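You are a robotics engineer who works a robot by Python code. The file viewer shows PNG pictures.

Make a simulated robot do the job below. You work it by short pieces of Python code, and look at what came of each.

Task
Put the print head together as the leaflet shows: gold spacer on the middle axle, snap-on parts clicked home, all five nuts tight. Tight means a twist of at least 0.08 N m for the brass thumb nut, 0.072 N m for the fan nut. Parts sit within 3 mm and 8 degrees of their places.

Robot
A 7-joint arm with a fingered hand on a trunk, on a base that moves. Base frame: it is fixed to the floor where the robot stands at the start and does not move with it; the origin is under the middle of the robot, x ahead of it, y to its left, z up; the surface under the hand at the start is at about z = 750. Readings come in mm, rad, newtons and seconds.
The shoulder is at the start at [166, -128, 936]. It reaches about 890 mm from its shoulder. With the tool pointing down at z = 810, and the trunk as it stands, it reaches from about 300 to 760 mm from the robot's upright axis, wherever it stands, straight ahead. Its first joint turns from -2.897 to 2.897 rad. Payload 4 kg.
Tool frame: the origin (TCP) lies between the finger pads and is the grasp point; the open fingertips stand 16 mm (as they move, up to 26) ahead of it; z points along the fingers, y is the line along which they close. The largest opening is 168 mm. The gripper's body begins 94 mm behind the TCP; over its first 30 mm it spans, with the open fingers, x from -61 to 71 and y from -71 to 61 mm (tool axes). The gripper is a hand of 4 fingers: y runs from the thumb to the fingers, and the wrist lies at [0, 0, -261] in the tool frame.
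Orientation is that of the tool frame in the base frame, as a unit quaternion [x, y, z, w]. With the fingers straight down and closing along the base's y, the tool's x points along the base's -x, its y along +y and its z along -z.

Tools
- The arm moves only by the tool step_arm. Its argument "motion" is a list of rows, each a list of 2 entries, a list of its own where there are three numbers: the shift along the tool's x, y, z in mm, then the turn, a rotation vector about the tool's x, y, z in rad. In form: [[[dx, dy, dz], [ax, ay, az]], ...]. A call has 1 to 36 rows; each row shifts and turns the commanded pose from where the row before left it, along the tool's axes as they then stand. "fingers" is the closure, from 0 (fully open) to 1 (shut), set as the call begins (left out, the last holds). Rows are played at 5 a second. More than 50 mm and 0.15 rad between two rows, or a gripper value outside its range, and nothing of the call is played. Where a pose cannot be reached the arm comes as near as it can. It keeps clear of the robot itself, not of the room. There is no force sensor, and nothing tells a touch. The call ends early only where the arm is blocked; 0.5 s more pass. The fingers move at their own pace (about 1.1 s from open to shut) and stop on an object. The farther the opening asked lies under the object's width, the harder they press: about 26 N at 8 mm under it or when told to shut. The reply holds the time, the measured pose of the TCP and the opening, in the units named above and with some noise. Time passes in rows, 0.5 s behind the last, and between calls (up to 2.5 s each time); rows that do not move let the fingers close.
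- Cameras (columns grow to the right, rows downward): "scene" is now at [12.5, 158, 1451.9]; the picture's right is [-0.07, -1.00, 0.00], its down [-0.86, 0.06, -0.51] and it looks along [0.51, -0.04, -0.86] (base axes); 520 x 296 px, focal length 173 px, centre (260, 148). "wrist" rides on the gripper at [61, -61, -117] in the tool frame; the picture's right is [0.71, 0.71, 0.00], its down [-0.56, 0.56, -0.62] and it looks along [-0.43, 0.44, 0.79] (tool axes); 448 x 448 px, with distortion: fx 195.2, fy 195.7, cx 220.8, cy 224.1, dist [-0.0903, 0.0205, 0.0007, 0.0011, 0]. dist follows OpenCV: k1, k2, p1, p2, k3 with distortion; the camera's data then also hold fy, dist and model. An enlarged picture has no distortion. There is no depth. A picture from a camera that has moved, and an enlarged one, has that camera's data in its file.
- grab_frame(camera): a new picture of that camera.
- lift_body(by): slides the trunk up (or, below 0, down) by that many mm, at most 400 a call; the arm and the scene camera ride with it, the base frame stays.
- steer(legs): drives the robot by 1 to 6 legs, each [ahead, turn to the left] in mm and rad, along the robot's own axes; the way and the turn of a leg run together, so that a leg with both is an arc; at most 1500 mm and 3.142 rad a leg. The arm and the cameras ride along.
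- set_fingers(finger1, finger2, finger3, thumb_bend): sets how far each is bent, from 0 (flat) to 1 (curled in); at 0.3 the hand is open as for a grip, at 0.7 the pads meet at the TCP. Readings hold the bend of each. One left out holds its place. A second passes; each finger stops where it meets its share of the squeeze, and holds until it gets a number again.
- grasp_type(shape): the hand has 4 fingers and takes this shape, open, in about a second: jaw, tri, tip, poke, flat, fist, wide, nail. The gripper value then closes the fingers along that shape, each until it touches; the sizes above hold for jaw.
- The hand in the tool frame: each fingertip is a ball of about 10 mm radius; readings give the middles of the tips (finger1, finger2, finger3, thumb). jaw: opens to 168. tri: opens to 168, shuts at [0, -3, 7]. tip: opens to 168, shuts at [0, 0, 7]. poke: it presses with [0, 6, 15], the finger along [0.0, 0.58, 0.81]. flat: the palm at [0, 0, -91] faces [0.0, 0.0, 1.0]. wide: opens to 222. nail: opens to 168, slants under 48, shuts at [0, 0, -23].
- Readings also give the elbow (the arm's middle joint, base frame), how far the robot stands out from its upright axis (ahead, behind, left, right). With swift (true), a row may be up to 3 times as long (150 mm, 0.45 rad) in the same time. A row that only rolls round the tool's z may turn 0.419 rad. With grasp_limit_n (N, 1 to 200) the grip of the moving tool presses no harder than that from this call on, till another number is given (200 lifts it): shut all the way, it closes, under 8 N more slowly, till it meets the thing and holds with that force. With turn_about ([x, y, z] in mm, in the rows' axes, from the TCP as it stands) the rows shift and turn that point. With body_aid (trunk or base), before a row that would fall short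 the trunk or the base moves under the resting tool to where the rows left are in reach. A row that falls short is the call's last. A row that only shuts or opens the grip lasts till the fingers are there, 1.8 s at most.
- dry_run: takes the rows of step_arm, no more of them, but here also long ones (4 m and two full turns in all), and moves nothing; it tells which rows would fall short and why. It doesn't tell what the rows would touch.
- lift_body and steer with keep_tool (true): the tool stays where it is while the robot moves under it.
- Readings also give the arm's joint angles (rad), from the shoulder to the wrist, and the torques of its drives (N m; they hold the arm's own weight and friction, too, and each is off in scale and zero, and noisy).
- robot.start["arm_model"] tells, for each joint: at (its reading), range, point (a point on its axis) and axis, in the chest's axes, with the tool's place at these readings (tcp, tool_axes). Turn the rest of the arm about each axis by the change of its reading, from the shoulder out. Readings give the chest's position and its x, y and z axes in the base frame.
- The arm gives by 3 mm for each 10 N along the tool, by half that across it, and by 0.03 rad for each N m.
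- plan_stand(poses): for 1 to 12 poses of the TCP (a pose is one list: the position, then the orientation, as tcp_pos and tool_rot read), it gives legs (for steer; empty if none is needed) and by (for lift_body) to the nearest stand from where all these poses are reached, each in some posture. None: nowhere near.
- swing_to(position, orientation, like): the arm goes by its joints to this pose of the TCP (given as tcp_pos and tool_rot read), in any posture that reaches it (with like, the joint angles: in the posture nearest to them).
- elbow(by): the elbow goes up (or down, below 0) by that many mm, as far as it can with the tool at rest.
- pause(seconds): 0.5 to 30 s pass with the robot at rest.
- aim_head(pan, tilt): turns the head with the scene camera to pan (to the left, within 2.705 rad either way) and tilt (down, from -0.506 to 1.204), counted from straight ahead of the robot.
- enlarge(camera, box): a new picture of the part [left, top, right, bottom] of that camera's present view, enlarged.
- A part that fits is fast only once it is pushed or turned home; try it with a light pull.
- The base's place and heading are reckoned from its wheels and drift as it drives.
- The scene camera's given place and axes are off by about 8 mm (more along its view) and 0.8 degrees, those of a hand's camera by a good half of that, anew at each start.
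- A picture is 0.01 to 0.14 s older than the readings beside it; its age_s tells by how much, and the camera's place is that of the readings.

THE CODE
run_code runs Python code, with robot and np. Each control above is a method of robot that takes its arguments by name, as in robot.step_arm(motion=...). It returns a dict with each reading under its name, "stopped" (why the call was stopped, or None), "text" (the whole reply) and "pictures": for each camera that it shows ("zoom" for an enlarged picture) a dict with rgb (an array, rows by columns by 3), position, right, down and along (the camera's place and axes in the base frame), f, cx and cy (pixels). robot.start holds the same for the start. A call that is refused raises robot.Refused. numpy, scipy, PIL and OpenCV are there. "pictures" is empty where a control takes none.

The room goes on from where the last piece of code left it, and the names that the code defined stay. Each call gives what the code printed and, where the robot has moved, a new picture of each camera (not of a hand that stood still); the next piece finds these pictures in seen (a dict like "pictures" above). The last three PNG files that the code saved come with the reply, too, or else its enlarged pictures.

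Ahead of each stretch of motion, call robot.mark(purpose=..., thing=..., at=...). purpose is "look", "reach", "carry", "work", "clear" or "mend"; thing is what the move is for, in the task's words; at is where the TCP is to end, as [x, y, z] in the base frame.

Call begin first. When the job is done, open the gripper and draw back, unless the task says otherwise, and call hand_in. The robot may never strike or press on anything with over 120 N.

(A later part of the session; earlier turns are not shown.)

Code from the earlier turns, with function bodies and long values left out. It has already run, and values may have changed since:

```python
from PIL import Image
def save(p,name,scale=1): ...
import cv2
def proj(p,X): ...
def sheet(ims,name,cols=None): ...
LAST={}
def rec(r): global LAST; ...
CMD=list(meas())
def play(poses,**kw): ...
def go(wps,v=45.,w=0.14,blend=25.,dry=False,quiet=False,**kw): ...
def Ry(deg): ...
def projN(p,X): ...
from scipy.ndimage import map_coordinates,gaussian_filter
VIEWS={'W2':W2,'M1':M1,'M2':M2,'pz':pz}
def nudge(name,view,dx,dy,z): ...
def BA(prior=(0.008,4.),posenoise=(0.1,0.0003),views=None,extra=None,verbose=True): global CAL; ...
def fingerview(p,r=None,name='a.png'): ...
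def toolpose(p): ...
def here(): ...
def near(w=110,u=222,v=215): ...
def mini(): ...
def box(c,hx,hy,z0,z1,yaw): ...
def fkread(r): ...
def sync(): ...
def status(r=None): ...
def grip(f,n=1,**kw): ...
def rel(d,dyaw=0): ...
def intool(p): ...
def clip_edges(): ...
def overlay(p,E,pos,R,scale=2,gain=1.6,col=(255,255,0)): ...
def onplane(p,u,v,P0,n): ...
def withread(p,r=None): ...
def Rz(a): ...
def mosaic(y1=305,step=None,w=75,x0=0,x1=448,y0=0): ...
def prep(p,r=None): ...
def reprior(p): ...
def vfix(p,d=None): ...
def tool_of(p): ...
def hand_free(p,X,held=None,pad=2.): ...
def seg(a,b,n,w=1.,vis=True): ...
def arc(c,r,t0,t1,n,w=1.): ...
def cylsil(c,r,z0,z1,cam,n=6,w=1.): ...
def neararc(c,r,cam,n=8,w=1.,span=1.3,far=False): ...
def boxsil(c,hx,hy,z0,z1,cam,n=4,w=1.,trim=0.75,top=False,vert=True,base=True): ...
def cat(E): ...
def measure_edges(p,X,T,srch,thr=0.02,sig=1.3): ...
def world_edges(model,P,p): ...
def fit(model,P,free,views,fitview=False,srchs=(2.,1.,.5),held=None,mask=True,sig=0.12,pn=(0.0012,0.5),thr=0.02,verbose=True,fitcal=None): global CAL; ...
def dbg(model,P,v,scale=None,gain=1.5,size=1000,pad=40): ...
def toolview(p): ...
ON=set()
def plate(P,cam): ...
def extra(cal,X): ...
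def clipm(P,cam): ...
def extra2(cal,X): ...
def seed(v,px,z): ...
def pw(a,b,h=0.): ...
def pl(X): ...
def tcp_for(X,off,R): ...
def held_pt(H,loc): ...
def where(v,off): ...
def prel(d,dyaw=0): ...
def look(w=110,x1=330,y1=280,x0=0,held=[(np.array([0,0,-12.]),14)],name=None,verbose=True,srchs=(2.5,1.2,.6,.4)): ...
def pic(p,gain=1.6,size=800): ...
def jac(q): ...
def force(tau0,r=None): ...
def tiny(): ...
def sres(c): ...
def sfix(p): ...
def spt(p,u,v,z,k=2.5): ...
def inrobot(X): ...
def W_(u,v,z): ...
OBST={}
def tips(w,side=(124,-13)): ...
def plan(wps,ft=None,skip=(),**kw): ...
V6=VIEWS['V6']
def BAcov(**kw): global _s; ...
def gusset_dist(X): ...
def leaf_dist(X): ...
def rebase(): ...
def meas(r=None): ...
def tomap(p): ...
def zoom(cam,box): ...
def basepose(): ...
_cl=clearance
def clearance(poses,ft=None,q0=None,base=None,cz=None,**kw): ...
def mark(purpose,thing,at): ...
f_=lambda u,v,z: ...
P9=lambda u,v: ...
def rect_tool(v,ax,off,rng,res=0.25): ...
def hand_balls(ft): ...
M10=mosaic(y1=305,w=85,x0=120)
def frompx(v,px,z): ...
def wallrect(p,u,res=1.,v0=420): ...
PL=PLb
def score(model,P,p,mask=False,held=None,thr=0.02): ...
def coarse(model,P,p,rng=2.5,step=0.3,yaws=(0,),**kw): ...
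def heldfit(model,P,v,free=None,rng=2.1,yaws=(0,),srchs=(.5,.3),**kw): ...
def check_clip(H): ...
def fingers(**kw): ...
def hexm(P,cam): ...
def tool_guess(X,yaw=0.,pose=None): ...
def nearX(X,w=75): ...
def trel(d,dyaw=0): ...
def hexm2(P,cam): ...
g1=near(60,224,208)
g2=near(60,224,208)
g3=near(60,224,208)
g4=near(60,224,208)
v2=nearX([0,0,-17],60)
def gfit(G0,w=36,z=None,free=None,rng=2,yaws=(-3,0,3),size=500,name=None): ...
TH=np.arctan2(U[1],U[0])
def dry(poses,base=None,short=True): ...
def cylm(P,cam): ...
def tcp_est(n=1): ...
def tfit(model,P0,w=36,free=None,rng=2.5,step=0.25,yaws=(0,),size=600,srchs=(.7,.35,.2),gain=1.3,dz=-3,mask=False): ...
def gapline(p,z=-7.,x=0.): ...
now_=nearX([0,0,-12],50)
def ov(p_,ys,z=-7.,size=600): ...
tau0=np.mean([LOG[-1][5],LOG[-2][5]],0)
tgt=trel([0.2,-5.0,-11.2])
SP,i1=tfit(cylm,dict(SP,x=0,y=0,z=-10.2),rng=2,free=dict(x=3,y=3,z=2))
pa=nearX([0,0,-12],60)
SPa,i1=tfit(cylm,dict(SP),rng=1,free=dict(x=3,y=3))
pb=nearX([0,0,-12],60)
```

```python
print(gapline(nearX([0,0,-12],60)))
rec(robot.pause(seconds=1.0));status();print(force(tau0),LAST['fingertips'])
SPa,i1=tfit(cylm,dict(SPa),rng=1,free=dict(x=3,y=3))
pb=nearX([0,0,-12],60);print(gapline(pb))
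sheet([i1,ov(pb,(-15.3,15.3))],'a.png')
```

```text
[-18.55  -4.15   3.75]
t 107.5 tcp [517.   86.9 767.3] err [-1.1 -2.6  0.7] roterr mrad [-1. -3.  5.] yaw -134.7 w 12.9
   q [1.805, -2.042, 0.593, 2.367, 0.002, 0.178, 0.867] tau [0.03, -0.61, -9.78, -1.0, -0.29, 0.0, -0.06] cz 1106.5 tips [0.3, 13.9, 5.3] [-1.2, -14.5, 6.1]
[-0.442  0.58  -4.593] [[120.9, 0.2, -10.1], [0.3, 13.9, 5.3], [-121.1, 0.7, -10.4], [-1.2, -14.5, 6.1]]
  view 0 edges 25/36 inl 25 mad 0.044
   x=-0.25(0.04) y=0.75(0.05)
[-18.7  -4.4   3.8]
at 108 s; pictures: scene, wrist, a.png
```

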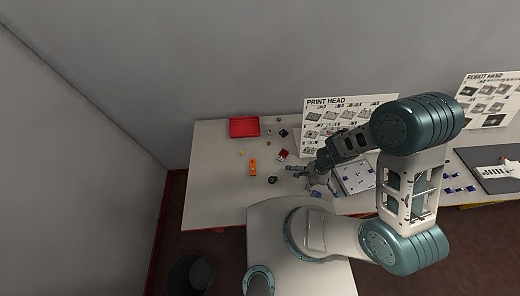

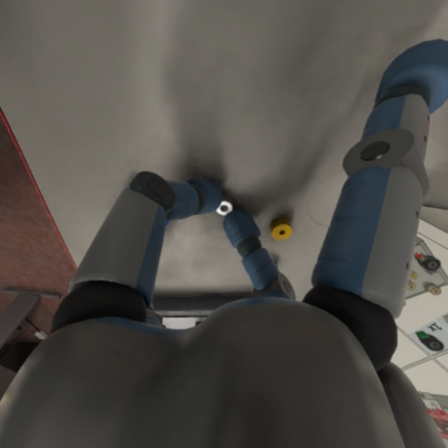

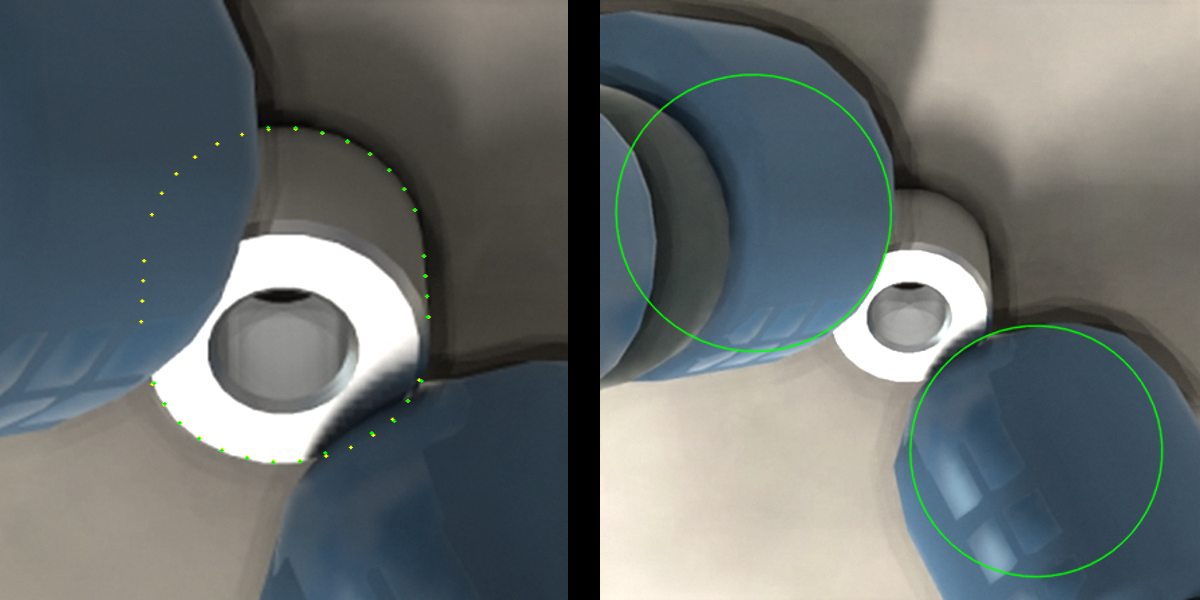

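```python
mark('carry','grey spacer',CMD[0]+[0,0,6])
play([rel([0,0,6])]);status();print(force(tau0),LAST['fingertips'])
SPb,i2=tfit(cylm,dict(SPa),rng=1.5,free=dict(x=3,y=3))
pc=nearX([0,0,-12],60);print(gapline(pc))
sheet([i2,ov(pc,(-15.3,15.3))],'a.png')
```

```text
t 108.1 tcp [516.9  88.3 773.8] err [-1.2 -1.2  1.2] roterr mrad [-1. -3.  5.] yaw -134.7 w 12.5
   q [1.803, -2.042, 0.571, 2.374, 0.002, 0.194, 0.867] tau [0.09, -0.52, -10.6, -1.6, 0.02, -0.16, -0.02] cz 1106.5 tips [0.3, 13.9, 5.3] [-0.4, -14.6, 5.5]
[ 0.275 -0.269 -2.228] [[122.1, -0.3, -9.7], [0.3, 13.9, 5.3], [-121.5, 0.1, -10.7], [-0.4, -14.6, 5.5]]
  view 0 edges 13/36 inl 13 mad 0.055
   x=1.30(0.05) y=2.20(0.09)
[-19.3   -5.45   3.75]
at 108 s; pictures: scene, wrist, a.png
```

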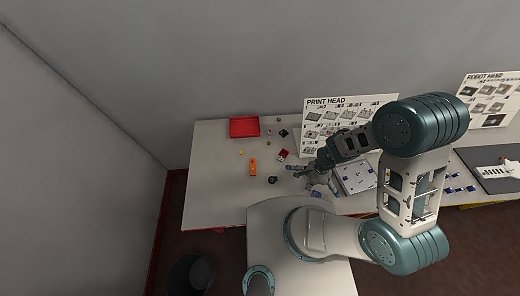

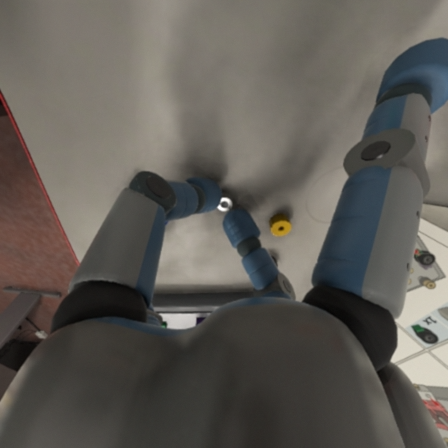

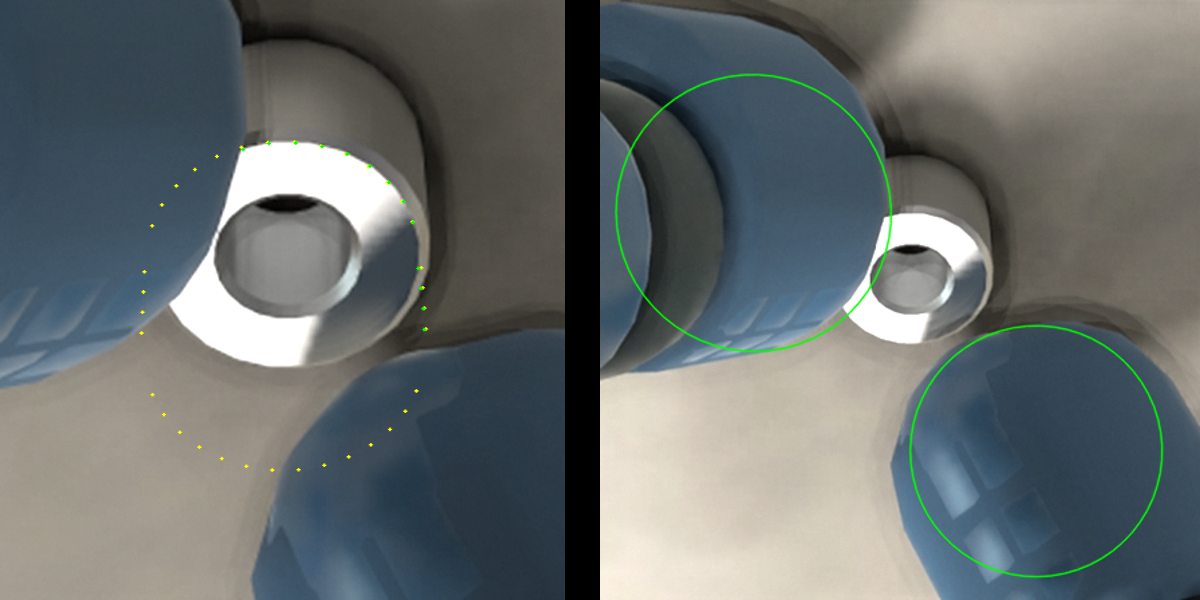

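```python
ref=toolview(nearX([0,0,-8],64));REF=ref
im=ref['rgb'].astype(float);bl=gaussian_filter((im[...,2]-im[...,0])/(im.sum(2)+10),1.0)
m=(bl>0.05).astype(np.uint8)
m=cv2.morphologyEx(m,cv2.MORPH_OPEN,np.ones((5,5),np.uint8))
cs=cv2.findContours(m,cv2.RETR_EXTERNAL,cv2.CHAIN_APPROX_NONE)[0]
img=np.clip(im*1.6,0,255).astype(np.uint8);TIP={}
for name,c0 in(('th',np.array([0,-15.3,-7.])),('f2',np.array([0,15.3,-7.]))):
    u0=projN(ref,c0[None])[0][0];cc=max(cs,key=lambda c:cv2.pointPolygonTest(c,tuple(map(float,u0)),True))[:,0].astype(float)
    from scipy.ndimage import gaussian_filter1d
    cc=gaussian_filter1d(cc,2,axis=0,mode='wrap');tt=np.roll(cc,-3,0)-np.roll(cc,3,0)
    n=c0-ref['position'];n/=np.linalg.norm(n);X=[];T=[]
    for p_,t_ in list(zip(cc,tt))[::7]:
        if p_.min()<6 or p_.max()>441: continue
        a_=onplane(ref,*p_,c0,n);b_=onplane(ref,*(p_+t_*.1),c0,n)
        if np.linalg.norm(a_-c0)<(15 if name=='th' else 14): X.append(a_-c0);T.append((b_-a_)/np.linalg.norm(b_-a_));cv2.circle(img,tuple(np.round(p_).astype(int)),2,(255,255,0),-1)
    TIP[name]=(np.array(X),np.array(T),np.ones(len(X)))
Image.fromarray(img).resize((700,700)).save('a.png')
SPc,i2=tfit(cylm,dict(SPa,z=-15.5,x=0,y=0.5),rng=2,free=dict(x=3,y=3,z=2));i2.save('b.png')
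```

```text
view 0 edges 26/36 inl 26 mad 0.047
   x=-0.86(0.22) y=0.43(0.27) z=-14.76(0.55)
at 108 s; pictures: a.png, b.png
```

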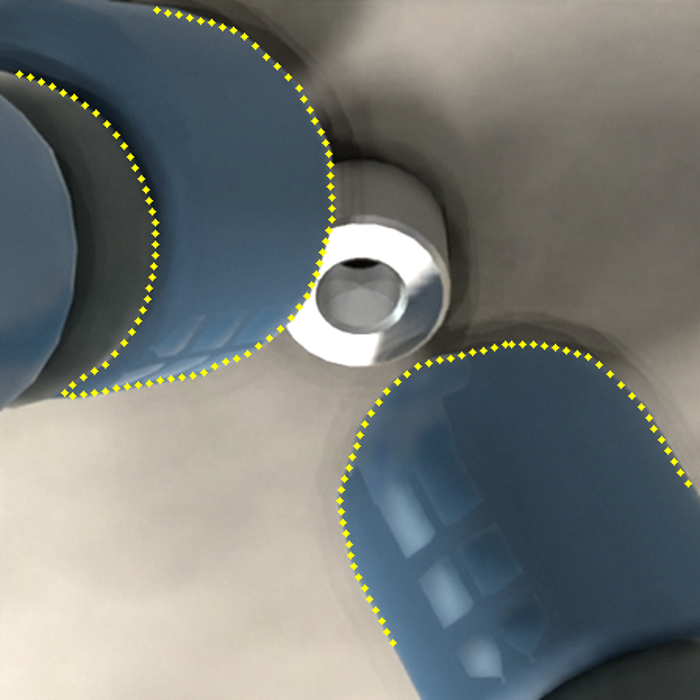

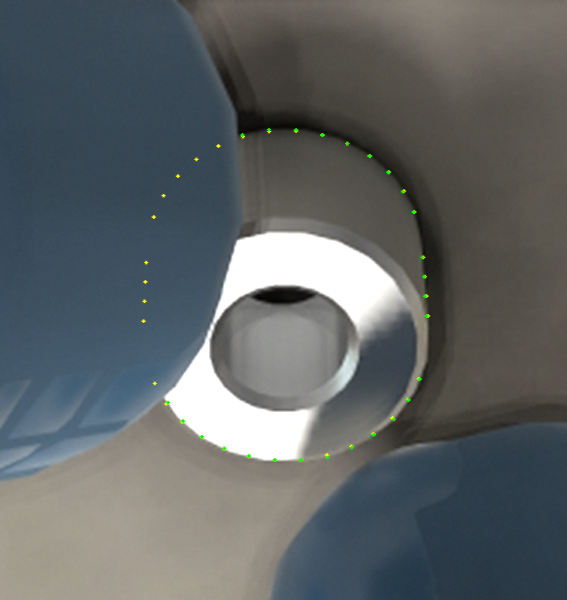

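```python
def track(p_,guess=(-15,15),show=False,zs_=(-9,-7.5,-6,-4.5),fx=False):
    tv=toolview(p_) if not p_.get('tool') else p_;out=[];ims=[]
    for name,g in zip(('th','f2'),guess):
        mdl=lambda P,cam,name=name:[TIP[name]]
        best=max(((score(mdl,dict(x=0,y=y,z=z,yaw=0),tv),y,z) for y in np.arange(g-4,g+4.1,.5) for z in np.arange(-11,-2,1.)))
        P=fit(mdl,dict(x=0,y=best[1],z=best[2],yaw=0,rx=0),dict(y=3,z=3,rx=.05,**(dict(x=.5) if fx else {})),[tv],srchs=(.7,.3),mask=False,verbose=False)
        out.append((round(P['y'],2),round(P['z'],2),round(np.degrees(P['rx']),1),int((abs(tv['dbg'][1])<.15).sum())))
        if show: ims.append(dbg(mdl,P,tv,size=400))
    return (out,ims) if show else out
for n,p_,g in [('free10.6',pc,(-15,15)),('5N',pa,(-14,14)),('1N table',pb,(-14,15)),('open218',v2,(-21,21)),('lost',now_,(-12,12)),('g1',g1,(-13,16)),('g2',g2,(-12,16)),('g3',g3,(-12,15)),('g4',g4,(-10,13)),('V6',V6,(-15,15)),('V7',VIEWS['V7'],(-11,11)),('M10',M10,(-23,23))]:
    print(n,track(p_,g))
```

```text
free10.6 [(np.float64(-15.2), np.float64(-6.83), np.float64(1.5), 70), (np.float64(15.17), np.float64(-7.22), np.float64(1.3), 46)]
5N [(np.float64(-13.96), np.float64(-6.51), np.float64(0.4), 64), (np.float64(14.03), np.float64(-6.83), np.float64(1.0), 43)]
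1N table [(np.float64(-14.2), np.float64(-6.8), np.float64(-0.0), 66), (np.float64(15.56), np.float64(-7.41), np.float64(1.9), 40)]
open218 [(np.float64(-20.87), np.float64(-7.0), np.float64(2.0), 53), (np.float64(21.0), np.float64(-7.94), np.float64(-0.5), 35)]
lost [(np.float64(-12.85), np.float64(-7.24), np.float64(-0.9), 73), (np.float64(11.64), np.float64(-7.46), np.float64(0.6), 44)]
g1 [(np.float64(-11.75), np.float64(-9.25), np.float64(-1.1), 55), (np.float64(16.87), np.float64(-8.72), np.float64(3.2), 45)]
g2 [(np.float64(-10.39), np.float64(-8.37), np.float64(-6.3), 78), (np.float64(17.1), np.float64(-10.39), np.float64(4.6), 43)]
g3 [(np.float64(-11.44), np.float64(-7.06), np.float64(-0.5), 81), (np.float64(16.01), np.float64(-11.56), np.float64(5.1), 44)]
g4 [(np.float64(-9.83), np.float64(-6.19), np.float64(2.0), 76), (np.float64(13.94), np.float64(-11.85), np.float64(4.1), 48)]
V6 [(np.float64(-14.93), np.float64(-6.74), np.float64(0.6), 38), (np.float64(11.55), np.float64(-7.91), np.float64(0.3), 24)]
V7 [(np.float64(-10.8), np.float64(-7.21), np.float64(-2.3), 70), (np.float64(11.17), np.float64(-7.83), np.float64(0.4), 48)]
M10 [(np.float64(-23.41), np.float64(-7.14), np.float64(0.0), 66), (np.float64(24.1), np.float64(-7.81), np.float64(2.4), 46)]
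at 108 s; pictures: none, as the robot has not moved
```

```python
mark('reach','grey spacer',CMD[0]-[0,0,5])
play([trel([-0.4,0,-5.0])]);status();print(force(tau0))
SPa,i1=tfit(cylm,dict(SPc,z=-10.38,x=-.4,y=.5),rng=1.5,free=dict(x=3,y=3))
mark('work','grey spacer',CMD[0])
grip(1.0,2,grasp_limit_n=1);print(force(tau0),LAST['fingertips'])
SPa,i2=tfit(cylm,SPa,rng=1.5,free=dict(x=3,y=3))
pa=nearX([0,0,-8],64);print(track(pa,(-14,14)))
sheet([i1,i2],'a.png')
```

```text
t 108.6 tcp [517.1  88.7 767.8] err [-1.3 -1.1  0.2] roterr mrad [-3. -3.  3.] yaw -134.8 w 11.4
   q [1.801, -2.042, 0.59, 2.368, 0.003, 0.18, 0.873] tau [-0.15, -0.88, -10.41, -1.12, -0.29, -0.24, -0.03] cz 1106.6 tips [0.3, 15.0, 7.3] [-0.4, -14.6, 5.5]
[ 0.26   0.684 -3.811]
  view 0 edges 26/36 inl 26 mad 0.029
   x=-0.03(0.04) y=0.29(0.05)
t 109.4 tcp [517.1  88.9 767.9] err [-1.3 -0.9  0.3] roterr mrad [-1. -3.  5.] yaw -134.7 w 10.0
   q [1.799, -2.042, 0.588, 2.37, 0.002, 0.18, 0.873] tau [-0.06, -0.2, -10.12, -1.59, -0.16, -0.09, -0.09] cz 1106.5 tips [-0.4, 15.1, 5.5] [0.0, -12.2, 7.0]
[ 0.093  0.2   -3.491] [[122.7, -1.1, -12.1], [-0.4, 15.1, 5.5], [-123.2, 0.3, -10.7], [0.0, -12.2, 7.0]]
  view 0 edges 23/36 inl 23 mad 0.022
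   x=-0.08(0.04) y=0.79(0.06)
[(np.float64(-13.62), np.float64(-7.32), np.float64(-0.7), 79), (np.float64(15.87), np.float64(-7.91), np.float64(2.0), 42)]
at 109 s; pictures: scene, wrist, a.png
```

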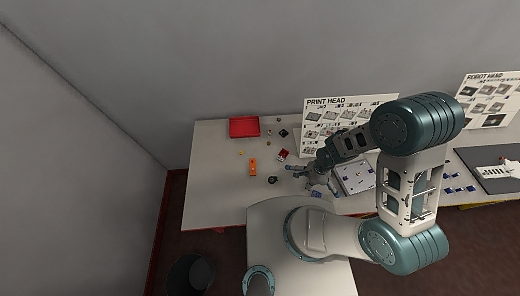

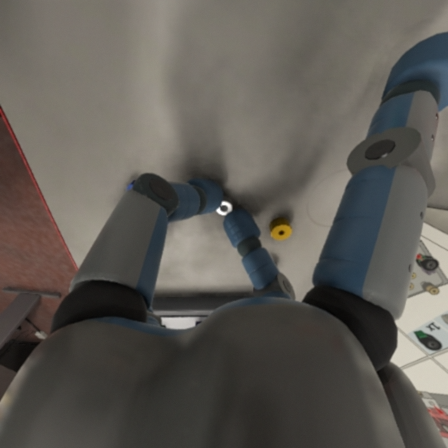

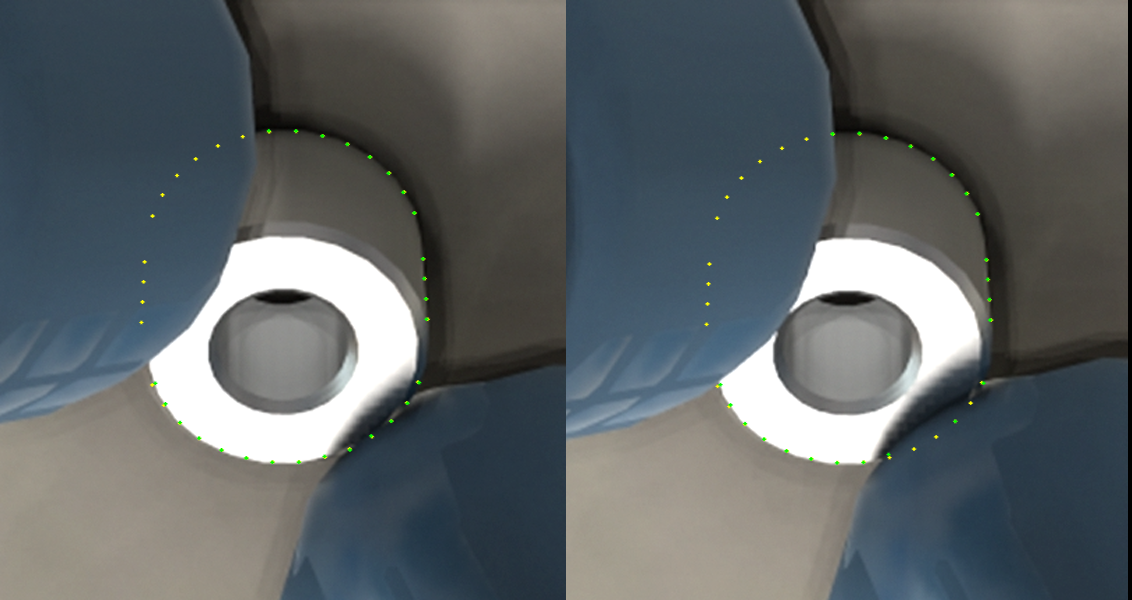

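```python
play([trel([0,0,1.3]),trel([0,0,1.3])]);status();print(force(tau0),LAST['fingertips'])
SPa,i2=tfit(cylm,SPa,rng=1.5,free=dict(x=3,y=3))
pb=nearX([0,0,-8],64);print(track(pb,(-14,14)))
sheet([i2,pic(pb,size=600)],'a.png')
```

```text
t 109.9 tcp [518.9  88.9 768.1] err [ 0.5 -0.9 -0.8] roterr mrad [-1. -3.  5.] yaw -134.7 w 8.4
   q [1.799, -2.042, 0.585, 2.37, 0.002, 0.182, 0.873] tau [-0.02, -0.64, -10.95, -1.27, -0.01, -0.04, 0.02] cz 1106.5 tips [0.4, 14.7, 7.8] [0.6, -14.4, 7.1]
[-0.296 -0.193 -0.553] [[122.0, 0.0, -10.7], [0.4, 14.7, 7.8], [-122.1, 1.2, -11.4], [0.6, -14.4, 7.1]]
  view 0 edges 23/36 inl 23 mad 0.039
   x=-0.25(0.04) y=0.24(0.05)
[(np.float64(-14.01), np.float64(-7.53), np.float64(-1.3), 81), (np.float64(15.72), np.float64(-8.33), np.float64(2.1), 40)]
at 110 s; pictures: scene, wrist, a.png
```

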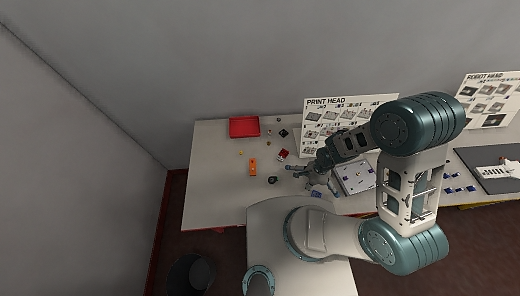

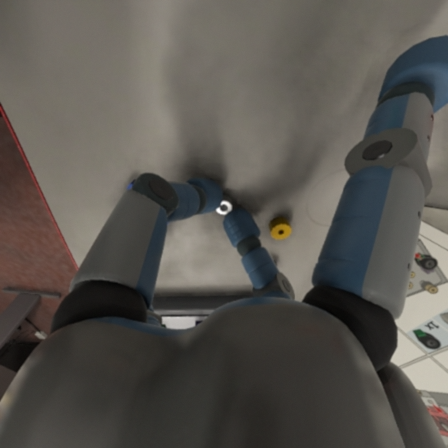

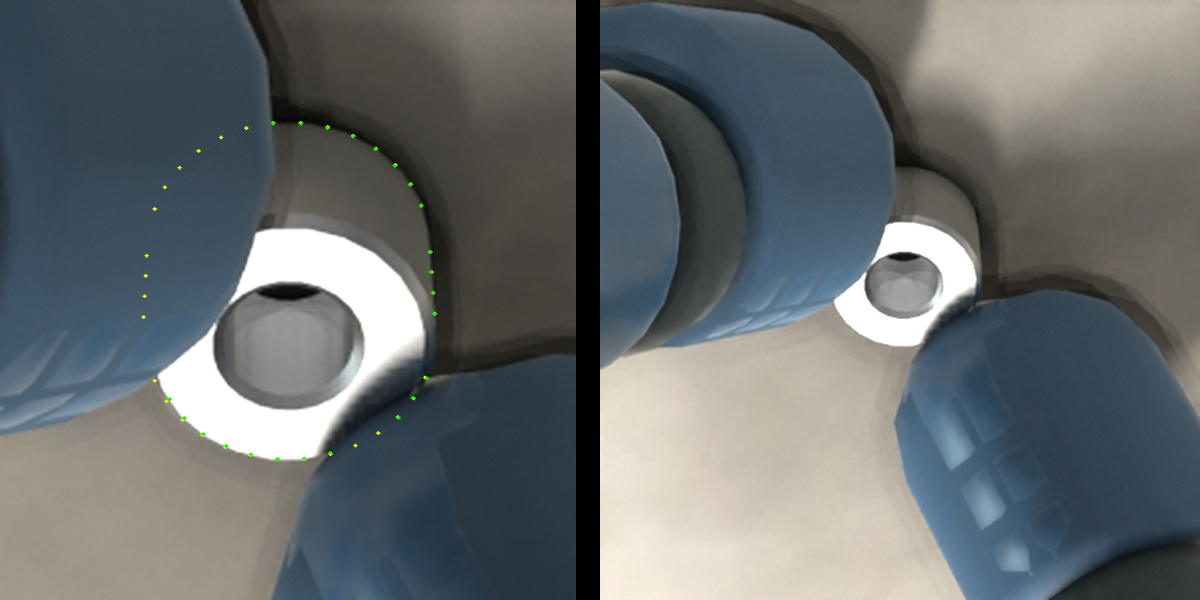

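```python
mark('carry','grey spacer',CMD[0]+[0,0,4])
play([rel([0,0,4])]);status();print(force(tau0),LAST['fingertips'])
SPb,i2=tfit(cylm,SPa,rng=2.5,free=dict(x=3,y=3))
pc=nearX([0,0,-8],64);print(track(pc,(-14,14)))
sheet([i2,pic(pc,size=600)],'a.png')
```

```text
t 110.5 tcp [518.2  89.2 772.1] err [-0.2 -0.6 -0.8] roterr mrad [-1. -3.  3.] yaw -134.8 w 8.4
   q [1.798, -2.046, 0.567, 2.375, 0.002, 0.195, 0.876] tau [-0.25, -0.45, -10.65, -1.28, -0.09, -0.01, -0.06] cz 1106.5 tips [-0.1, 13.6, 7.0] [0.6, -14.4, 7.1]
[-0.329  0.026 -1.486] [[122.0, 0.0, -10.7], [-0.1, 13.6, 7.0], [-122.1, 1.2, -11.4], [0.6, -14.4, 7.1]]
  view 0 edges 23/36 inl 23 mad 0.024
   x=-0.29(0.04) y=0.12(0.05)
[(np.float64(-14.09), np.float64(-7.62), np.float64(-1.7), 78), (np.float64(15.59), np.float64(-8.4), np.float64(1.8), 42)]
at 111 s; pictures: scene, wrist, a.png
```

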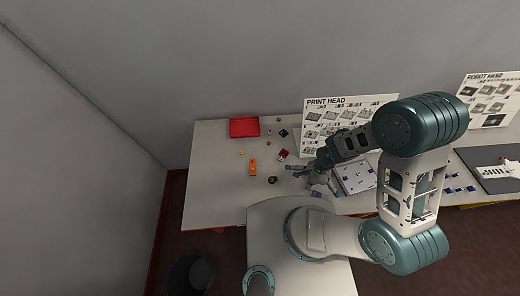

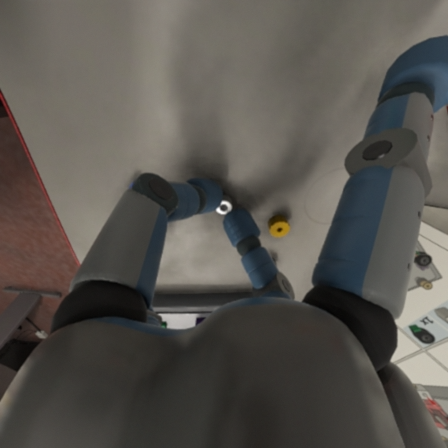

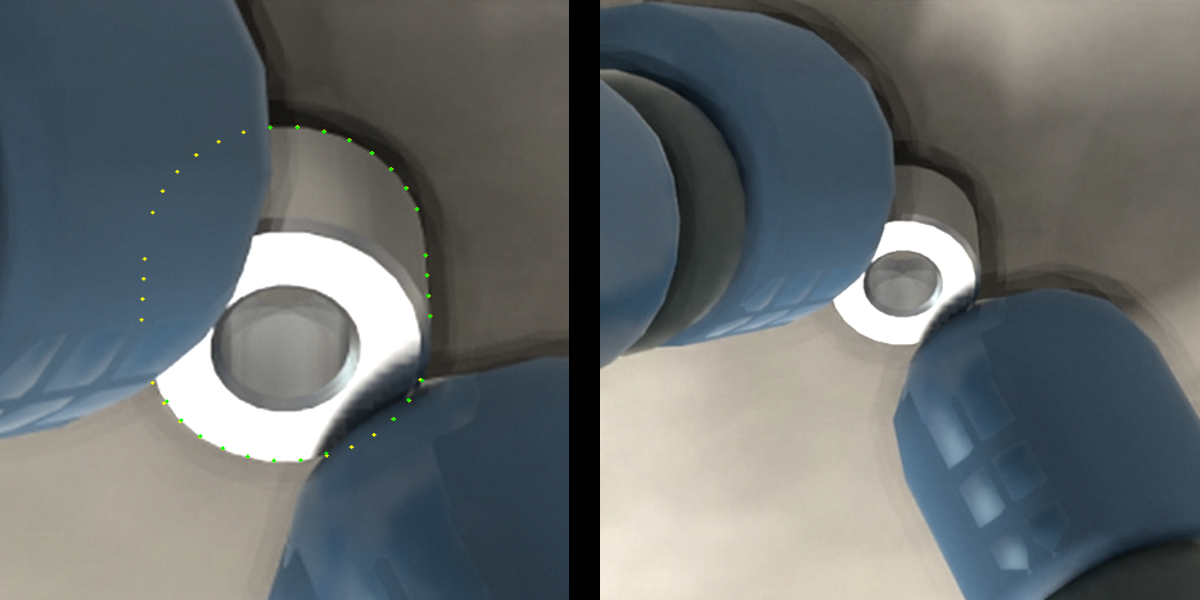

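```python
rec(robot.pause(seconds=1.0));print(LAST['time_s'],LAST['fingertips'])
SPc,i2=tfit(cylm,SPb,rng=1.5,free=dict(x=3,y=3))
pd_=nearX([0,0,-8],64);print(track(pd_,(-14,14)))
sheet([i2,pic(pd_,size=600)],'a.png')
```

```text
111.5 [[122.0, 0.0, -10.7], [-0.1, 13.6, 7.0], [-122.1, 1.2, -11.4], [0.6, -14.4, 7.1]]
  view 0 edges 25/36 inl 24 mad 0.029
   x=-0.30(0.04) y=0.11(0.05)
[(np.float64(-14.08), np.float64(-7.62), np.float64(-1.8), 78), (np.float64(15.58), np.float64(-8.4), np.float64(1.7), 42)]
at 112 s; pictures: scene, wrist, a.png
```

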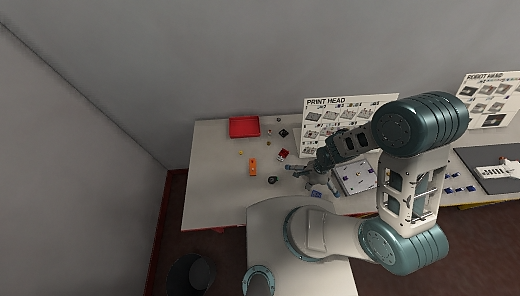

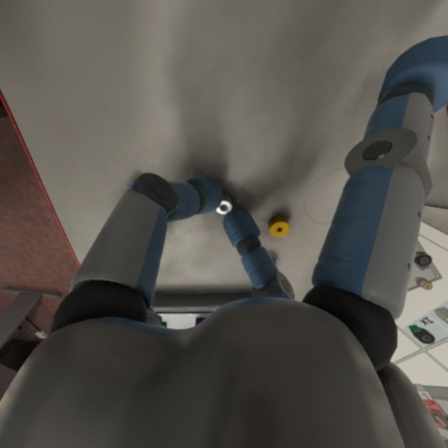

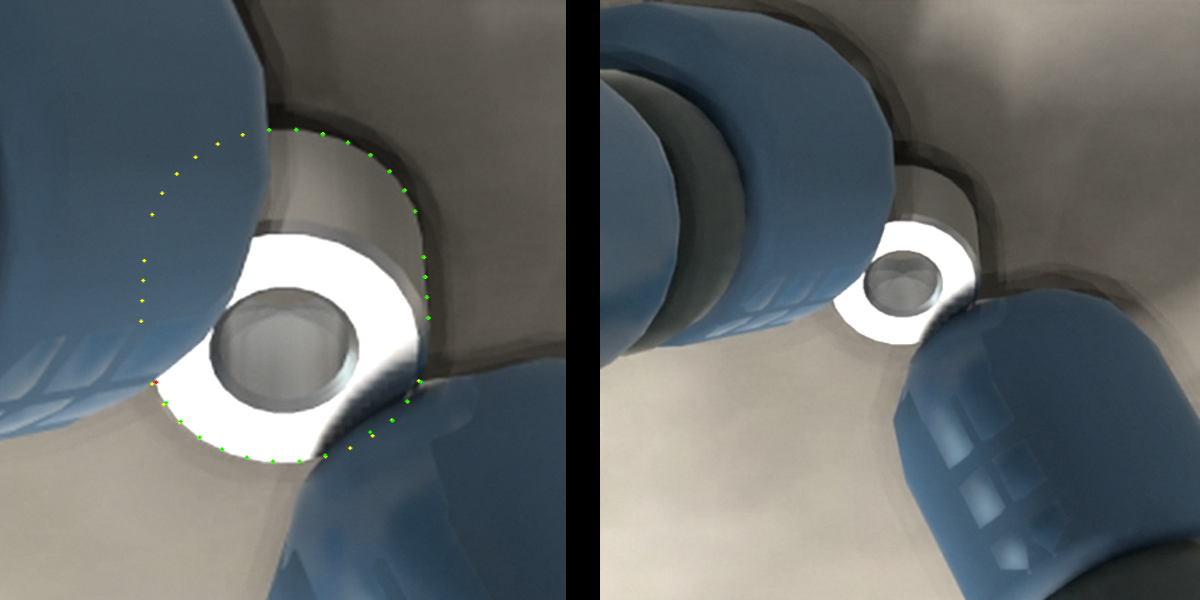

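```python
OBST.pop('spacer1',None)
offS=np.array([-0.57,-0.16,-18.7])
print('err',tcp_est()-CMD[0])
aL=(PL['aLa'],PL['aLb']);aR=(PL['aRa'],PL['aRb'])
Rg=Ry(-120);pg=tcp_for(pw(*aL,35),offS,Rg);print(pg)
wps=[rel([2,-8,55],3),(pg+[-2,25,6],Ry(-122)),(pg,Rg)]
w_,q_=plan(wps,ft=tips(9,(122,-11)))
mark('carry','grey spacer',pg)
go(wps,v=35)
SPd,i2=tfit(cylm,SPc,rng=1.5,free=dict(x=3,y=3))
v=look(name='V8',x1=400);print('spacer bottom rel axle',where(v,offS)-[*aL,0])
sheet([i2,dbg(plate,PL,v,size=900)],'a.png')
```

```text
err [ 0.379 -0.71   0.117]
[537.649 -91.812 827.605]
clear {'ik': (-0.0, 20), 'arm-leaf': (193.7, 20), 'hand-leaf': (68.5, 20), 'wall': (338.5, 20), 'table': (8.5, 0), 'aL': (9.6, 19)} q [ 1.86 -1.51  0.51  2.11 -0.    0.53  0.02]
t 113.8 tcp [538.3 -92.6 827.7] err [ 0.7 -0.8  0.1] roterr mrad [ 3.  2. -2.] yaw -120.1 w 8.8
   q [1.881, -1.525, 0.525, 2.086, -0.003, 0.534, 0.017] tau [0.15, -1.02, -12.73, -3.26, 0.02, -0.11, -0.02] cz 1107.5 tips [-0.1, 13.6, 7.0] [0.6, -14.4, 7.1]
  view 0 edges 24/36 inl 24 mad 0.044
   x=-0.31(0.04) y=0.15(0.05)
  view 0 edges 101/238 inl 98 mad 0.065 d [ 0.9 -1.2 -0.4] [-0.14 -0.63  0.54] sd [0.31 0.21 0.1 ]
  tool in plate [40.03 43.35 53.24] tilt mrad [-2.6  4.9] yaw -123.32 true-read [-0.1  0.1 -0.6]
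spacer bottom rel axle [ 0.432 -0.653 34.54 ]
at 114 s; pictures: scene, wrist, a.png
```

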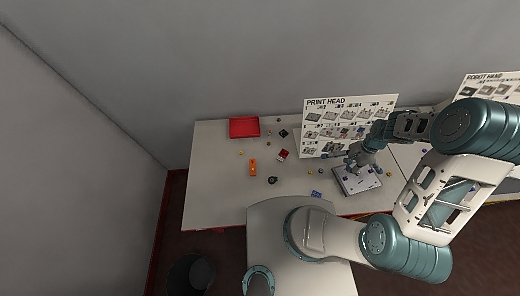

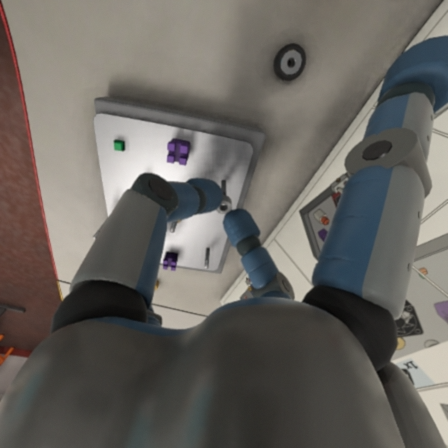

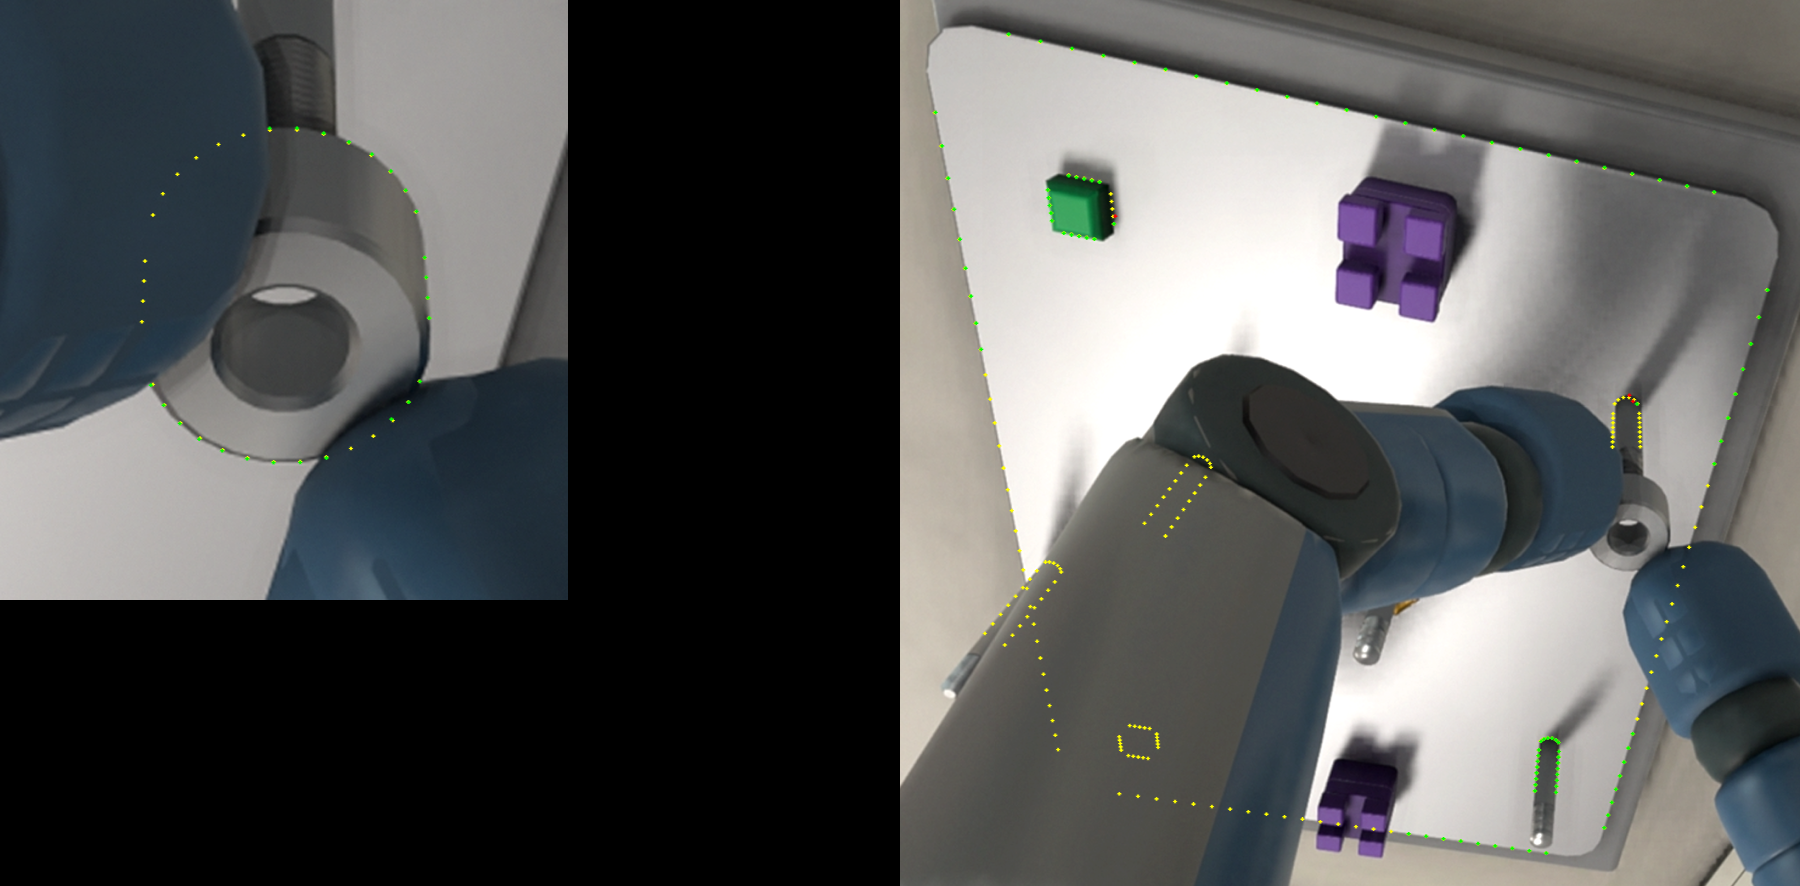

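```python
vp=vfix(v);ims=[]
for nm,ab in(('aR',aR),('aM',(0,0))):
    img=np.clip(vp['rgb']*1.5,0,255).astype(np.uint8);u=proj(vp,pw(*ab,24));a0=(u-70).astype(int)
    cr=cv2.resize(img[a0[1]:a0[1]+140,a0[0]:a0[0]+140],None,fx=5,fy=5,interpolation=cv2.INTER_CUBIC)
    for h in(16,18,20,22,24,26,28,30):
        q=(proj(vp,pw(*ab,h))-a0+.5)*5;cv2.circle(cr,tuple(q.astype(int)),3,(255,0,0),-1);cv2.putText(cr,str(h),tuple((q+[70,5]).astype(int)),0,.6,(255,0,0),1)
    ims.append(Image.fromarray(cr))
sheet(ims,'a.png')
```

```text
at 114 s; pictures: a.png
```

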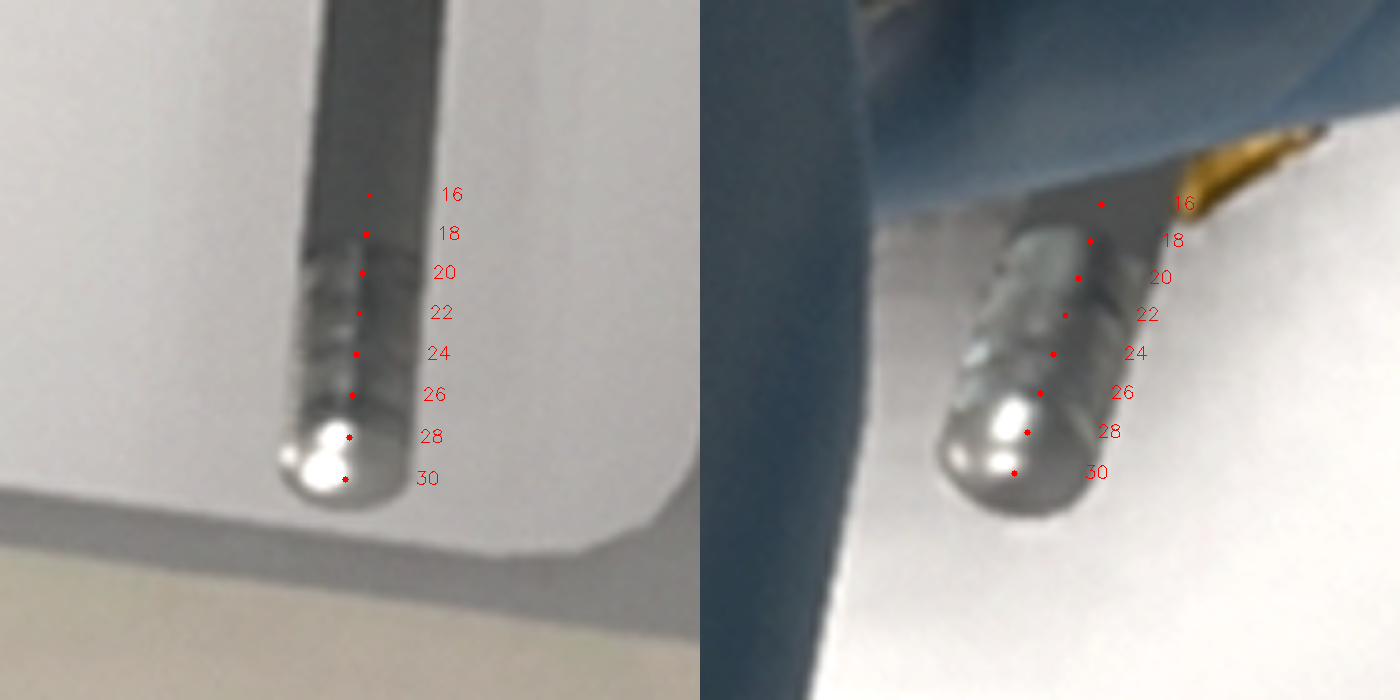

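```python
for k,(a_,b_,h_) in dict(aM=(0,0,31),aL=(*aL,31),aR=(*aR,31),sB=(-39,16,42),sF=(-71,-16,42)).items():
    X=pw(a_,b_,h_);OBST[k]=(X[0],X[1],2.5,X[2])
tgt=prel([-0.43,0.65,-33]);mark('carry','grey spacer',tgt[0])
go([prel([-0.43,0.65,-2]),prel([-0.43,0.65,-9])],v=5,blend=1)
SPd,i2=tfit(cylm,SPc,rng=1.5,free=dict(x=3,y=3))
i2.save('a.png')
```

```text
t 115.0 tcp [538.5 -90.8 819. ] err [1.3 0.4 0.4] roterr mrad [ 3.  2. -3.] yaw -120.2 w 9.3
   q [1.878, -1.525, 0.548, 2.091, -0.002, 0.504, 0.021] tau [0.11, -0.65, -12.41, -3.15, -0.09, -0.11, -0.02] cz 1107.5 tips [-0.1, 13.6, 7.0] [0.1, -13.9, 6.3]
  view 0 edges 15/36 inl 15 mad 0.042
   x=-1.50(0.06) y=-0.92(0.06)
at 115 s; pictures: scene, wrist, a.png
```

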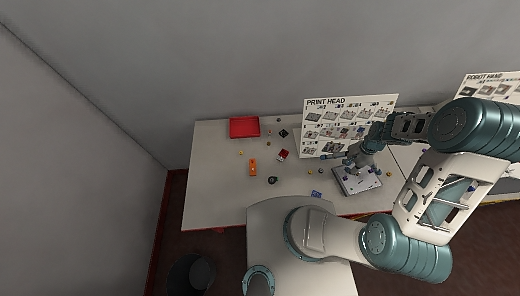

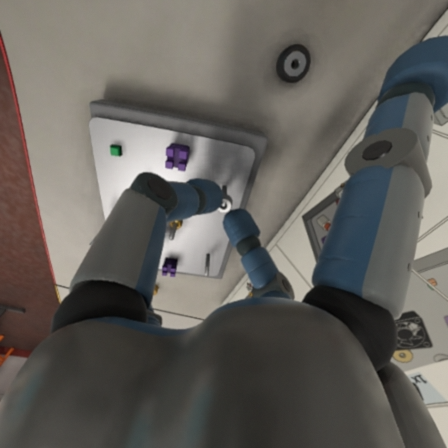

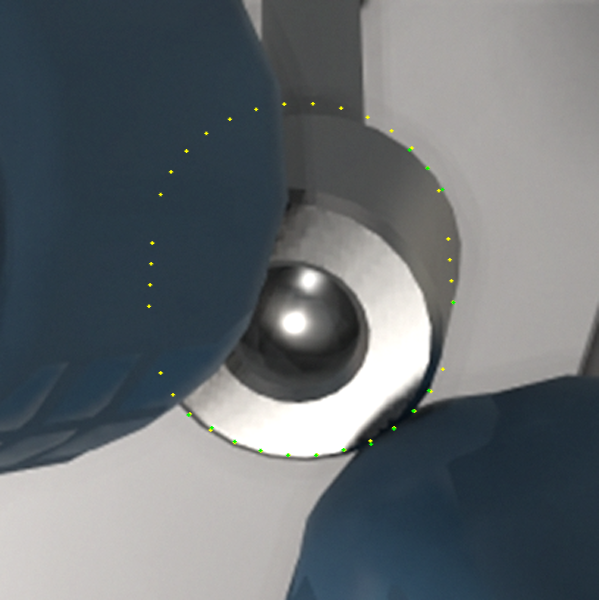

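```python
tgt=prel([0,0,-23.5]);mark('carry','grey spacer',tgt[0])
go([tgt],v=12)
a1=nearX([0,0,-12],50)
mark('clear','grey spacer',CMD[0])
grip(0.87,1)
a2=nearX([0,0,-12],50)
sheet([pic(a1,size=500),pic(a2,size=500)],'a.png')
```

```text
t 116.3 tcp [537.2 -92.1 796.2] err [ 0.  -0.9  1.1] roterr mrad [ 0. -4.  7.] yaw -119.6 w 2.8
   q [1.868, -1.513, 0.614, 2.089, -0.002, 0.435, 0.01] tau [0.66, -0.7, -9.84, -1.28, -0.2, 0.12, -0.11] cz 1107.6 tips [0.3, 10.0, 5.2] [0.3, -10.3, 5.3]
t 117.6 tcp [537.1 -91.3 794.8] err [-0.1 -0.1 -0.3] roterr mrad [3. 2. 7.] yaw -119.6 w 22.9
   q [1.868, -1.515, 0.618, 2.091, -0.002, 0.431, 0.012] tau [0.06, -0.56, -13.01, -3.03, -0.06, 0.0, -0.06] cz 1107.5 tips [-0.4, 20.9, 7.5] [-0.2, -20.5, 5.7]
at 118 s; pictures: scene, wrist, a.png
```

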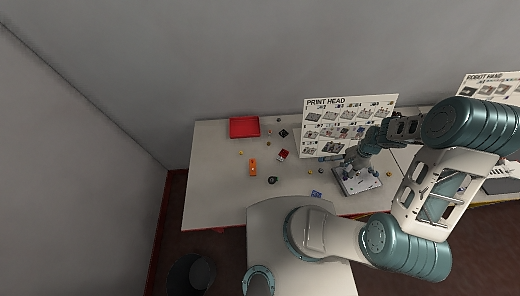

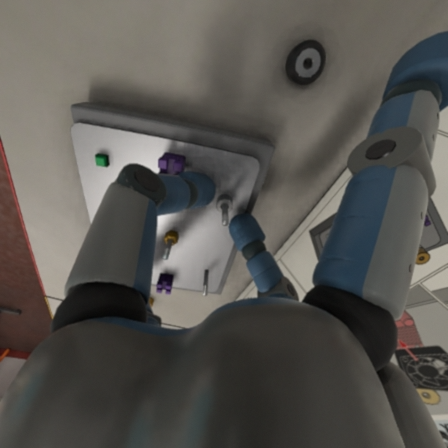

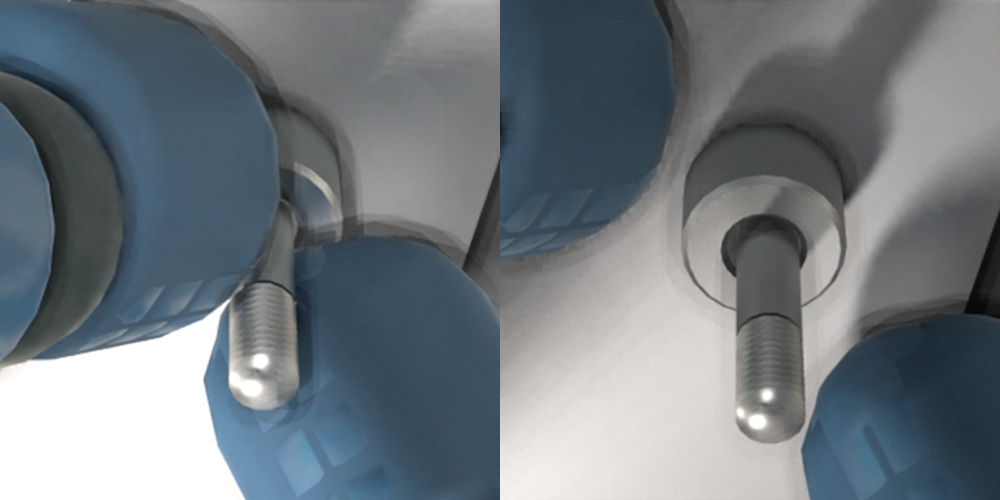

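```python
ON.add('aL')
print(track(a1,(-11,11)),track(a1,(-11,11),fx=True),track(a2,(-21,21)))
v=look(name='V9',x1=400,held=None);print('tcp rel axle',where(v,[0,0,0])-[*aL,0])
tiny()
```

```text
[(np.float64(-10.43), np.float64(-7.18), np.float64(-1.8), 81), (np.float64(10.96), np.float64(-7.63), np.float64(-0.0), 38)] [(np.float64(-10.66), np.float64(-6.69), np.float64(-2.2), 84), (np.float64(10.42), np.float64(-6.43), np.float64(0.5), 40)] [(np.float64(-19.96), np.float64(-9.98), np.float64(-0.5), 20), (np.float64(22.2), np.float64(-8.35), np.float64(-0.6), 28)]
  view 0 edges 91/216 inl 80 mad 0.061 d [-1.  -1.1  1.2] [ 0.38 -1.2  -0.35] sd [0.29 0.2  0.1 ]
  tool in plate [38.83 45.07 20.75] tilt mrad [-1.5  2. ] yaw -122.99 true-read [-0.2  0.4 -0.1]
tcp rel axle [-0.898  0.408 20.752]
at 118 s; pictures: z.png
```

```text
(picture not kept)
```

```python
def base_uv(u,v,h): X=W_(u,v,0);return (X[0],X[1],TH+np.radians(h))
def Rt(deg): return Ry(deg+np.degrees(TH))
def seedq(p,base,q2=-0.5):
    d=Rz(-base[2])@(p-[base[0],base[1],0])-[60,0,0];az=np.arctan2(d[1],d[0])
    return np.array([-az-q2*0.75,q2,0.94,1.54,0,0.66,0])
T3=dict(sp2=(876,-160,767),wh3=(868,-225,767),br3=(881,19,767))
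for b in [(223,262,0),(223,62,0),(223,62,-25),(245,62,0),(245,62,-25),(270,62,-25),(300,62,-25)]:
    bs=base_uv(*b);out=[]
    for k,t in T3.items():
        p=W_(*t);w_,q_=_cl([(p,Rt(-113))],tips(20),seedq(p,bs),bs,1105,skip=list(OBST),quiet=True)
        out.append('%s ik%.0f arm %.0f q4 %.2f q5 %.2f'%(k,w_['ik'][0],w_['arm-leaf'][0],q_[3],q_[4]))
    print(b,' | '.join(out))
S=sfix(robot.grab_frame(camera='scene')['pictures']['scene']);save(S,'a.png',3)
```

```text
(223, 262, 0) sp2 ik-10 arm -15 q4 0.26 q5 -0.00 | wh3 ik-36 arm -18 q4 0.26 q5 -0.00 | br3 ik-0 arm 26 q4 1.20 q5 -0.00
(223, 62, 0) sp2 ik-0 arm 26 q4 1.28 q5 -0.00 | wh3 ik-0 arm 18 q4 1.15 q5 -0.00 | br3 ik-0 arm 34 q4 1.50 q5 -0.00
(223, 62, -25) sp2 ik-0 arm 26 q4 1.31 q5 -0.00 | wh3 ik-0 arm 18 q4 1.19 q5 -0.00 | br3 ik-0 arm 34 q4 1.48 q5 -0.00
(245, 62, 0) sp2 ik-0 arm 28 q4 1.41 q5 -0.00 | wh3 ik-0 arm 20 q4 1.29 q5 -0.00 | br3 ik-0 arm 36 q4 1.62 q5 -0.00
(245, 62, -25) sp2 ik-0 arm 29 q4 1.43 q5 -0.00 | wh3 ik-0 arm 20 q4 1.33 q5 -0.00 | br3 ik-0 arm 36 q4 1.60 q5 -0.00
(270, 62, -25) sp2 ik-0 arm 31 q4 1.56 q5 -0.00 | wh3 ik-0 arm 23 q4 1.46 q5 -0.00 | br3 ik-0 arm 38 q4 1.73 q5 -0.00
(300, 62, -25) sp2 ik-0 arm 34 q4 1.71 q5 -0.00 | wh3 ik-0 arm 26 q4 1.61 q5 -0.00 | br3 ik-0 arm 42 q4 1.87 q5 -0.00
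at 118 s; pictures: a.png
```

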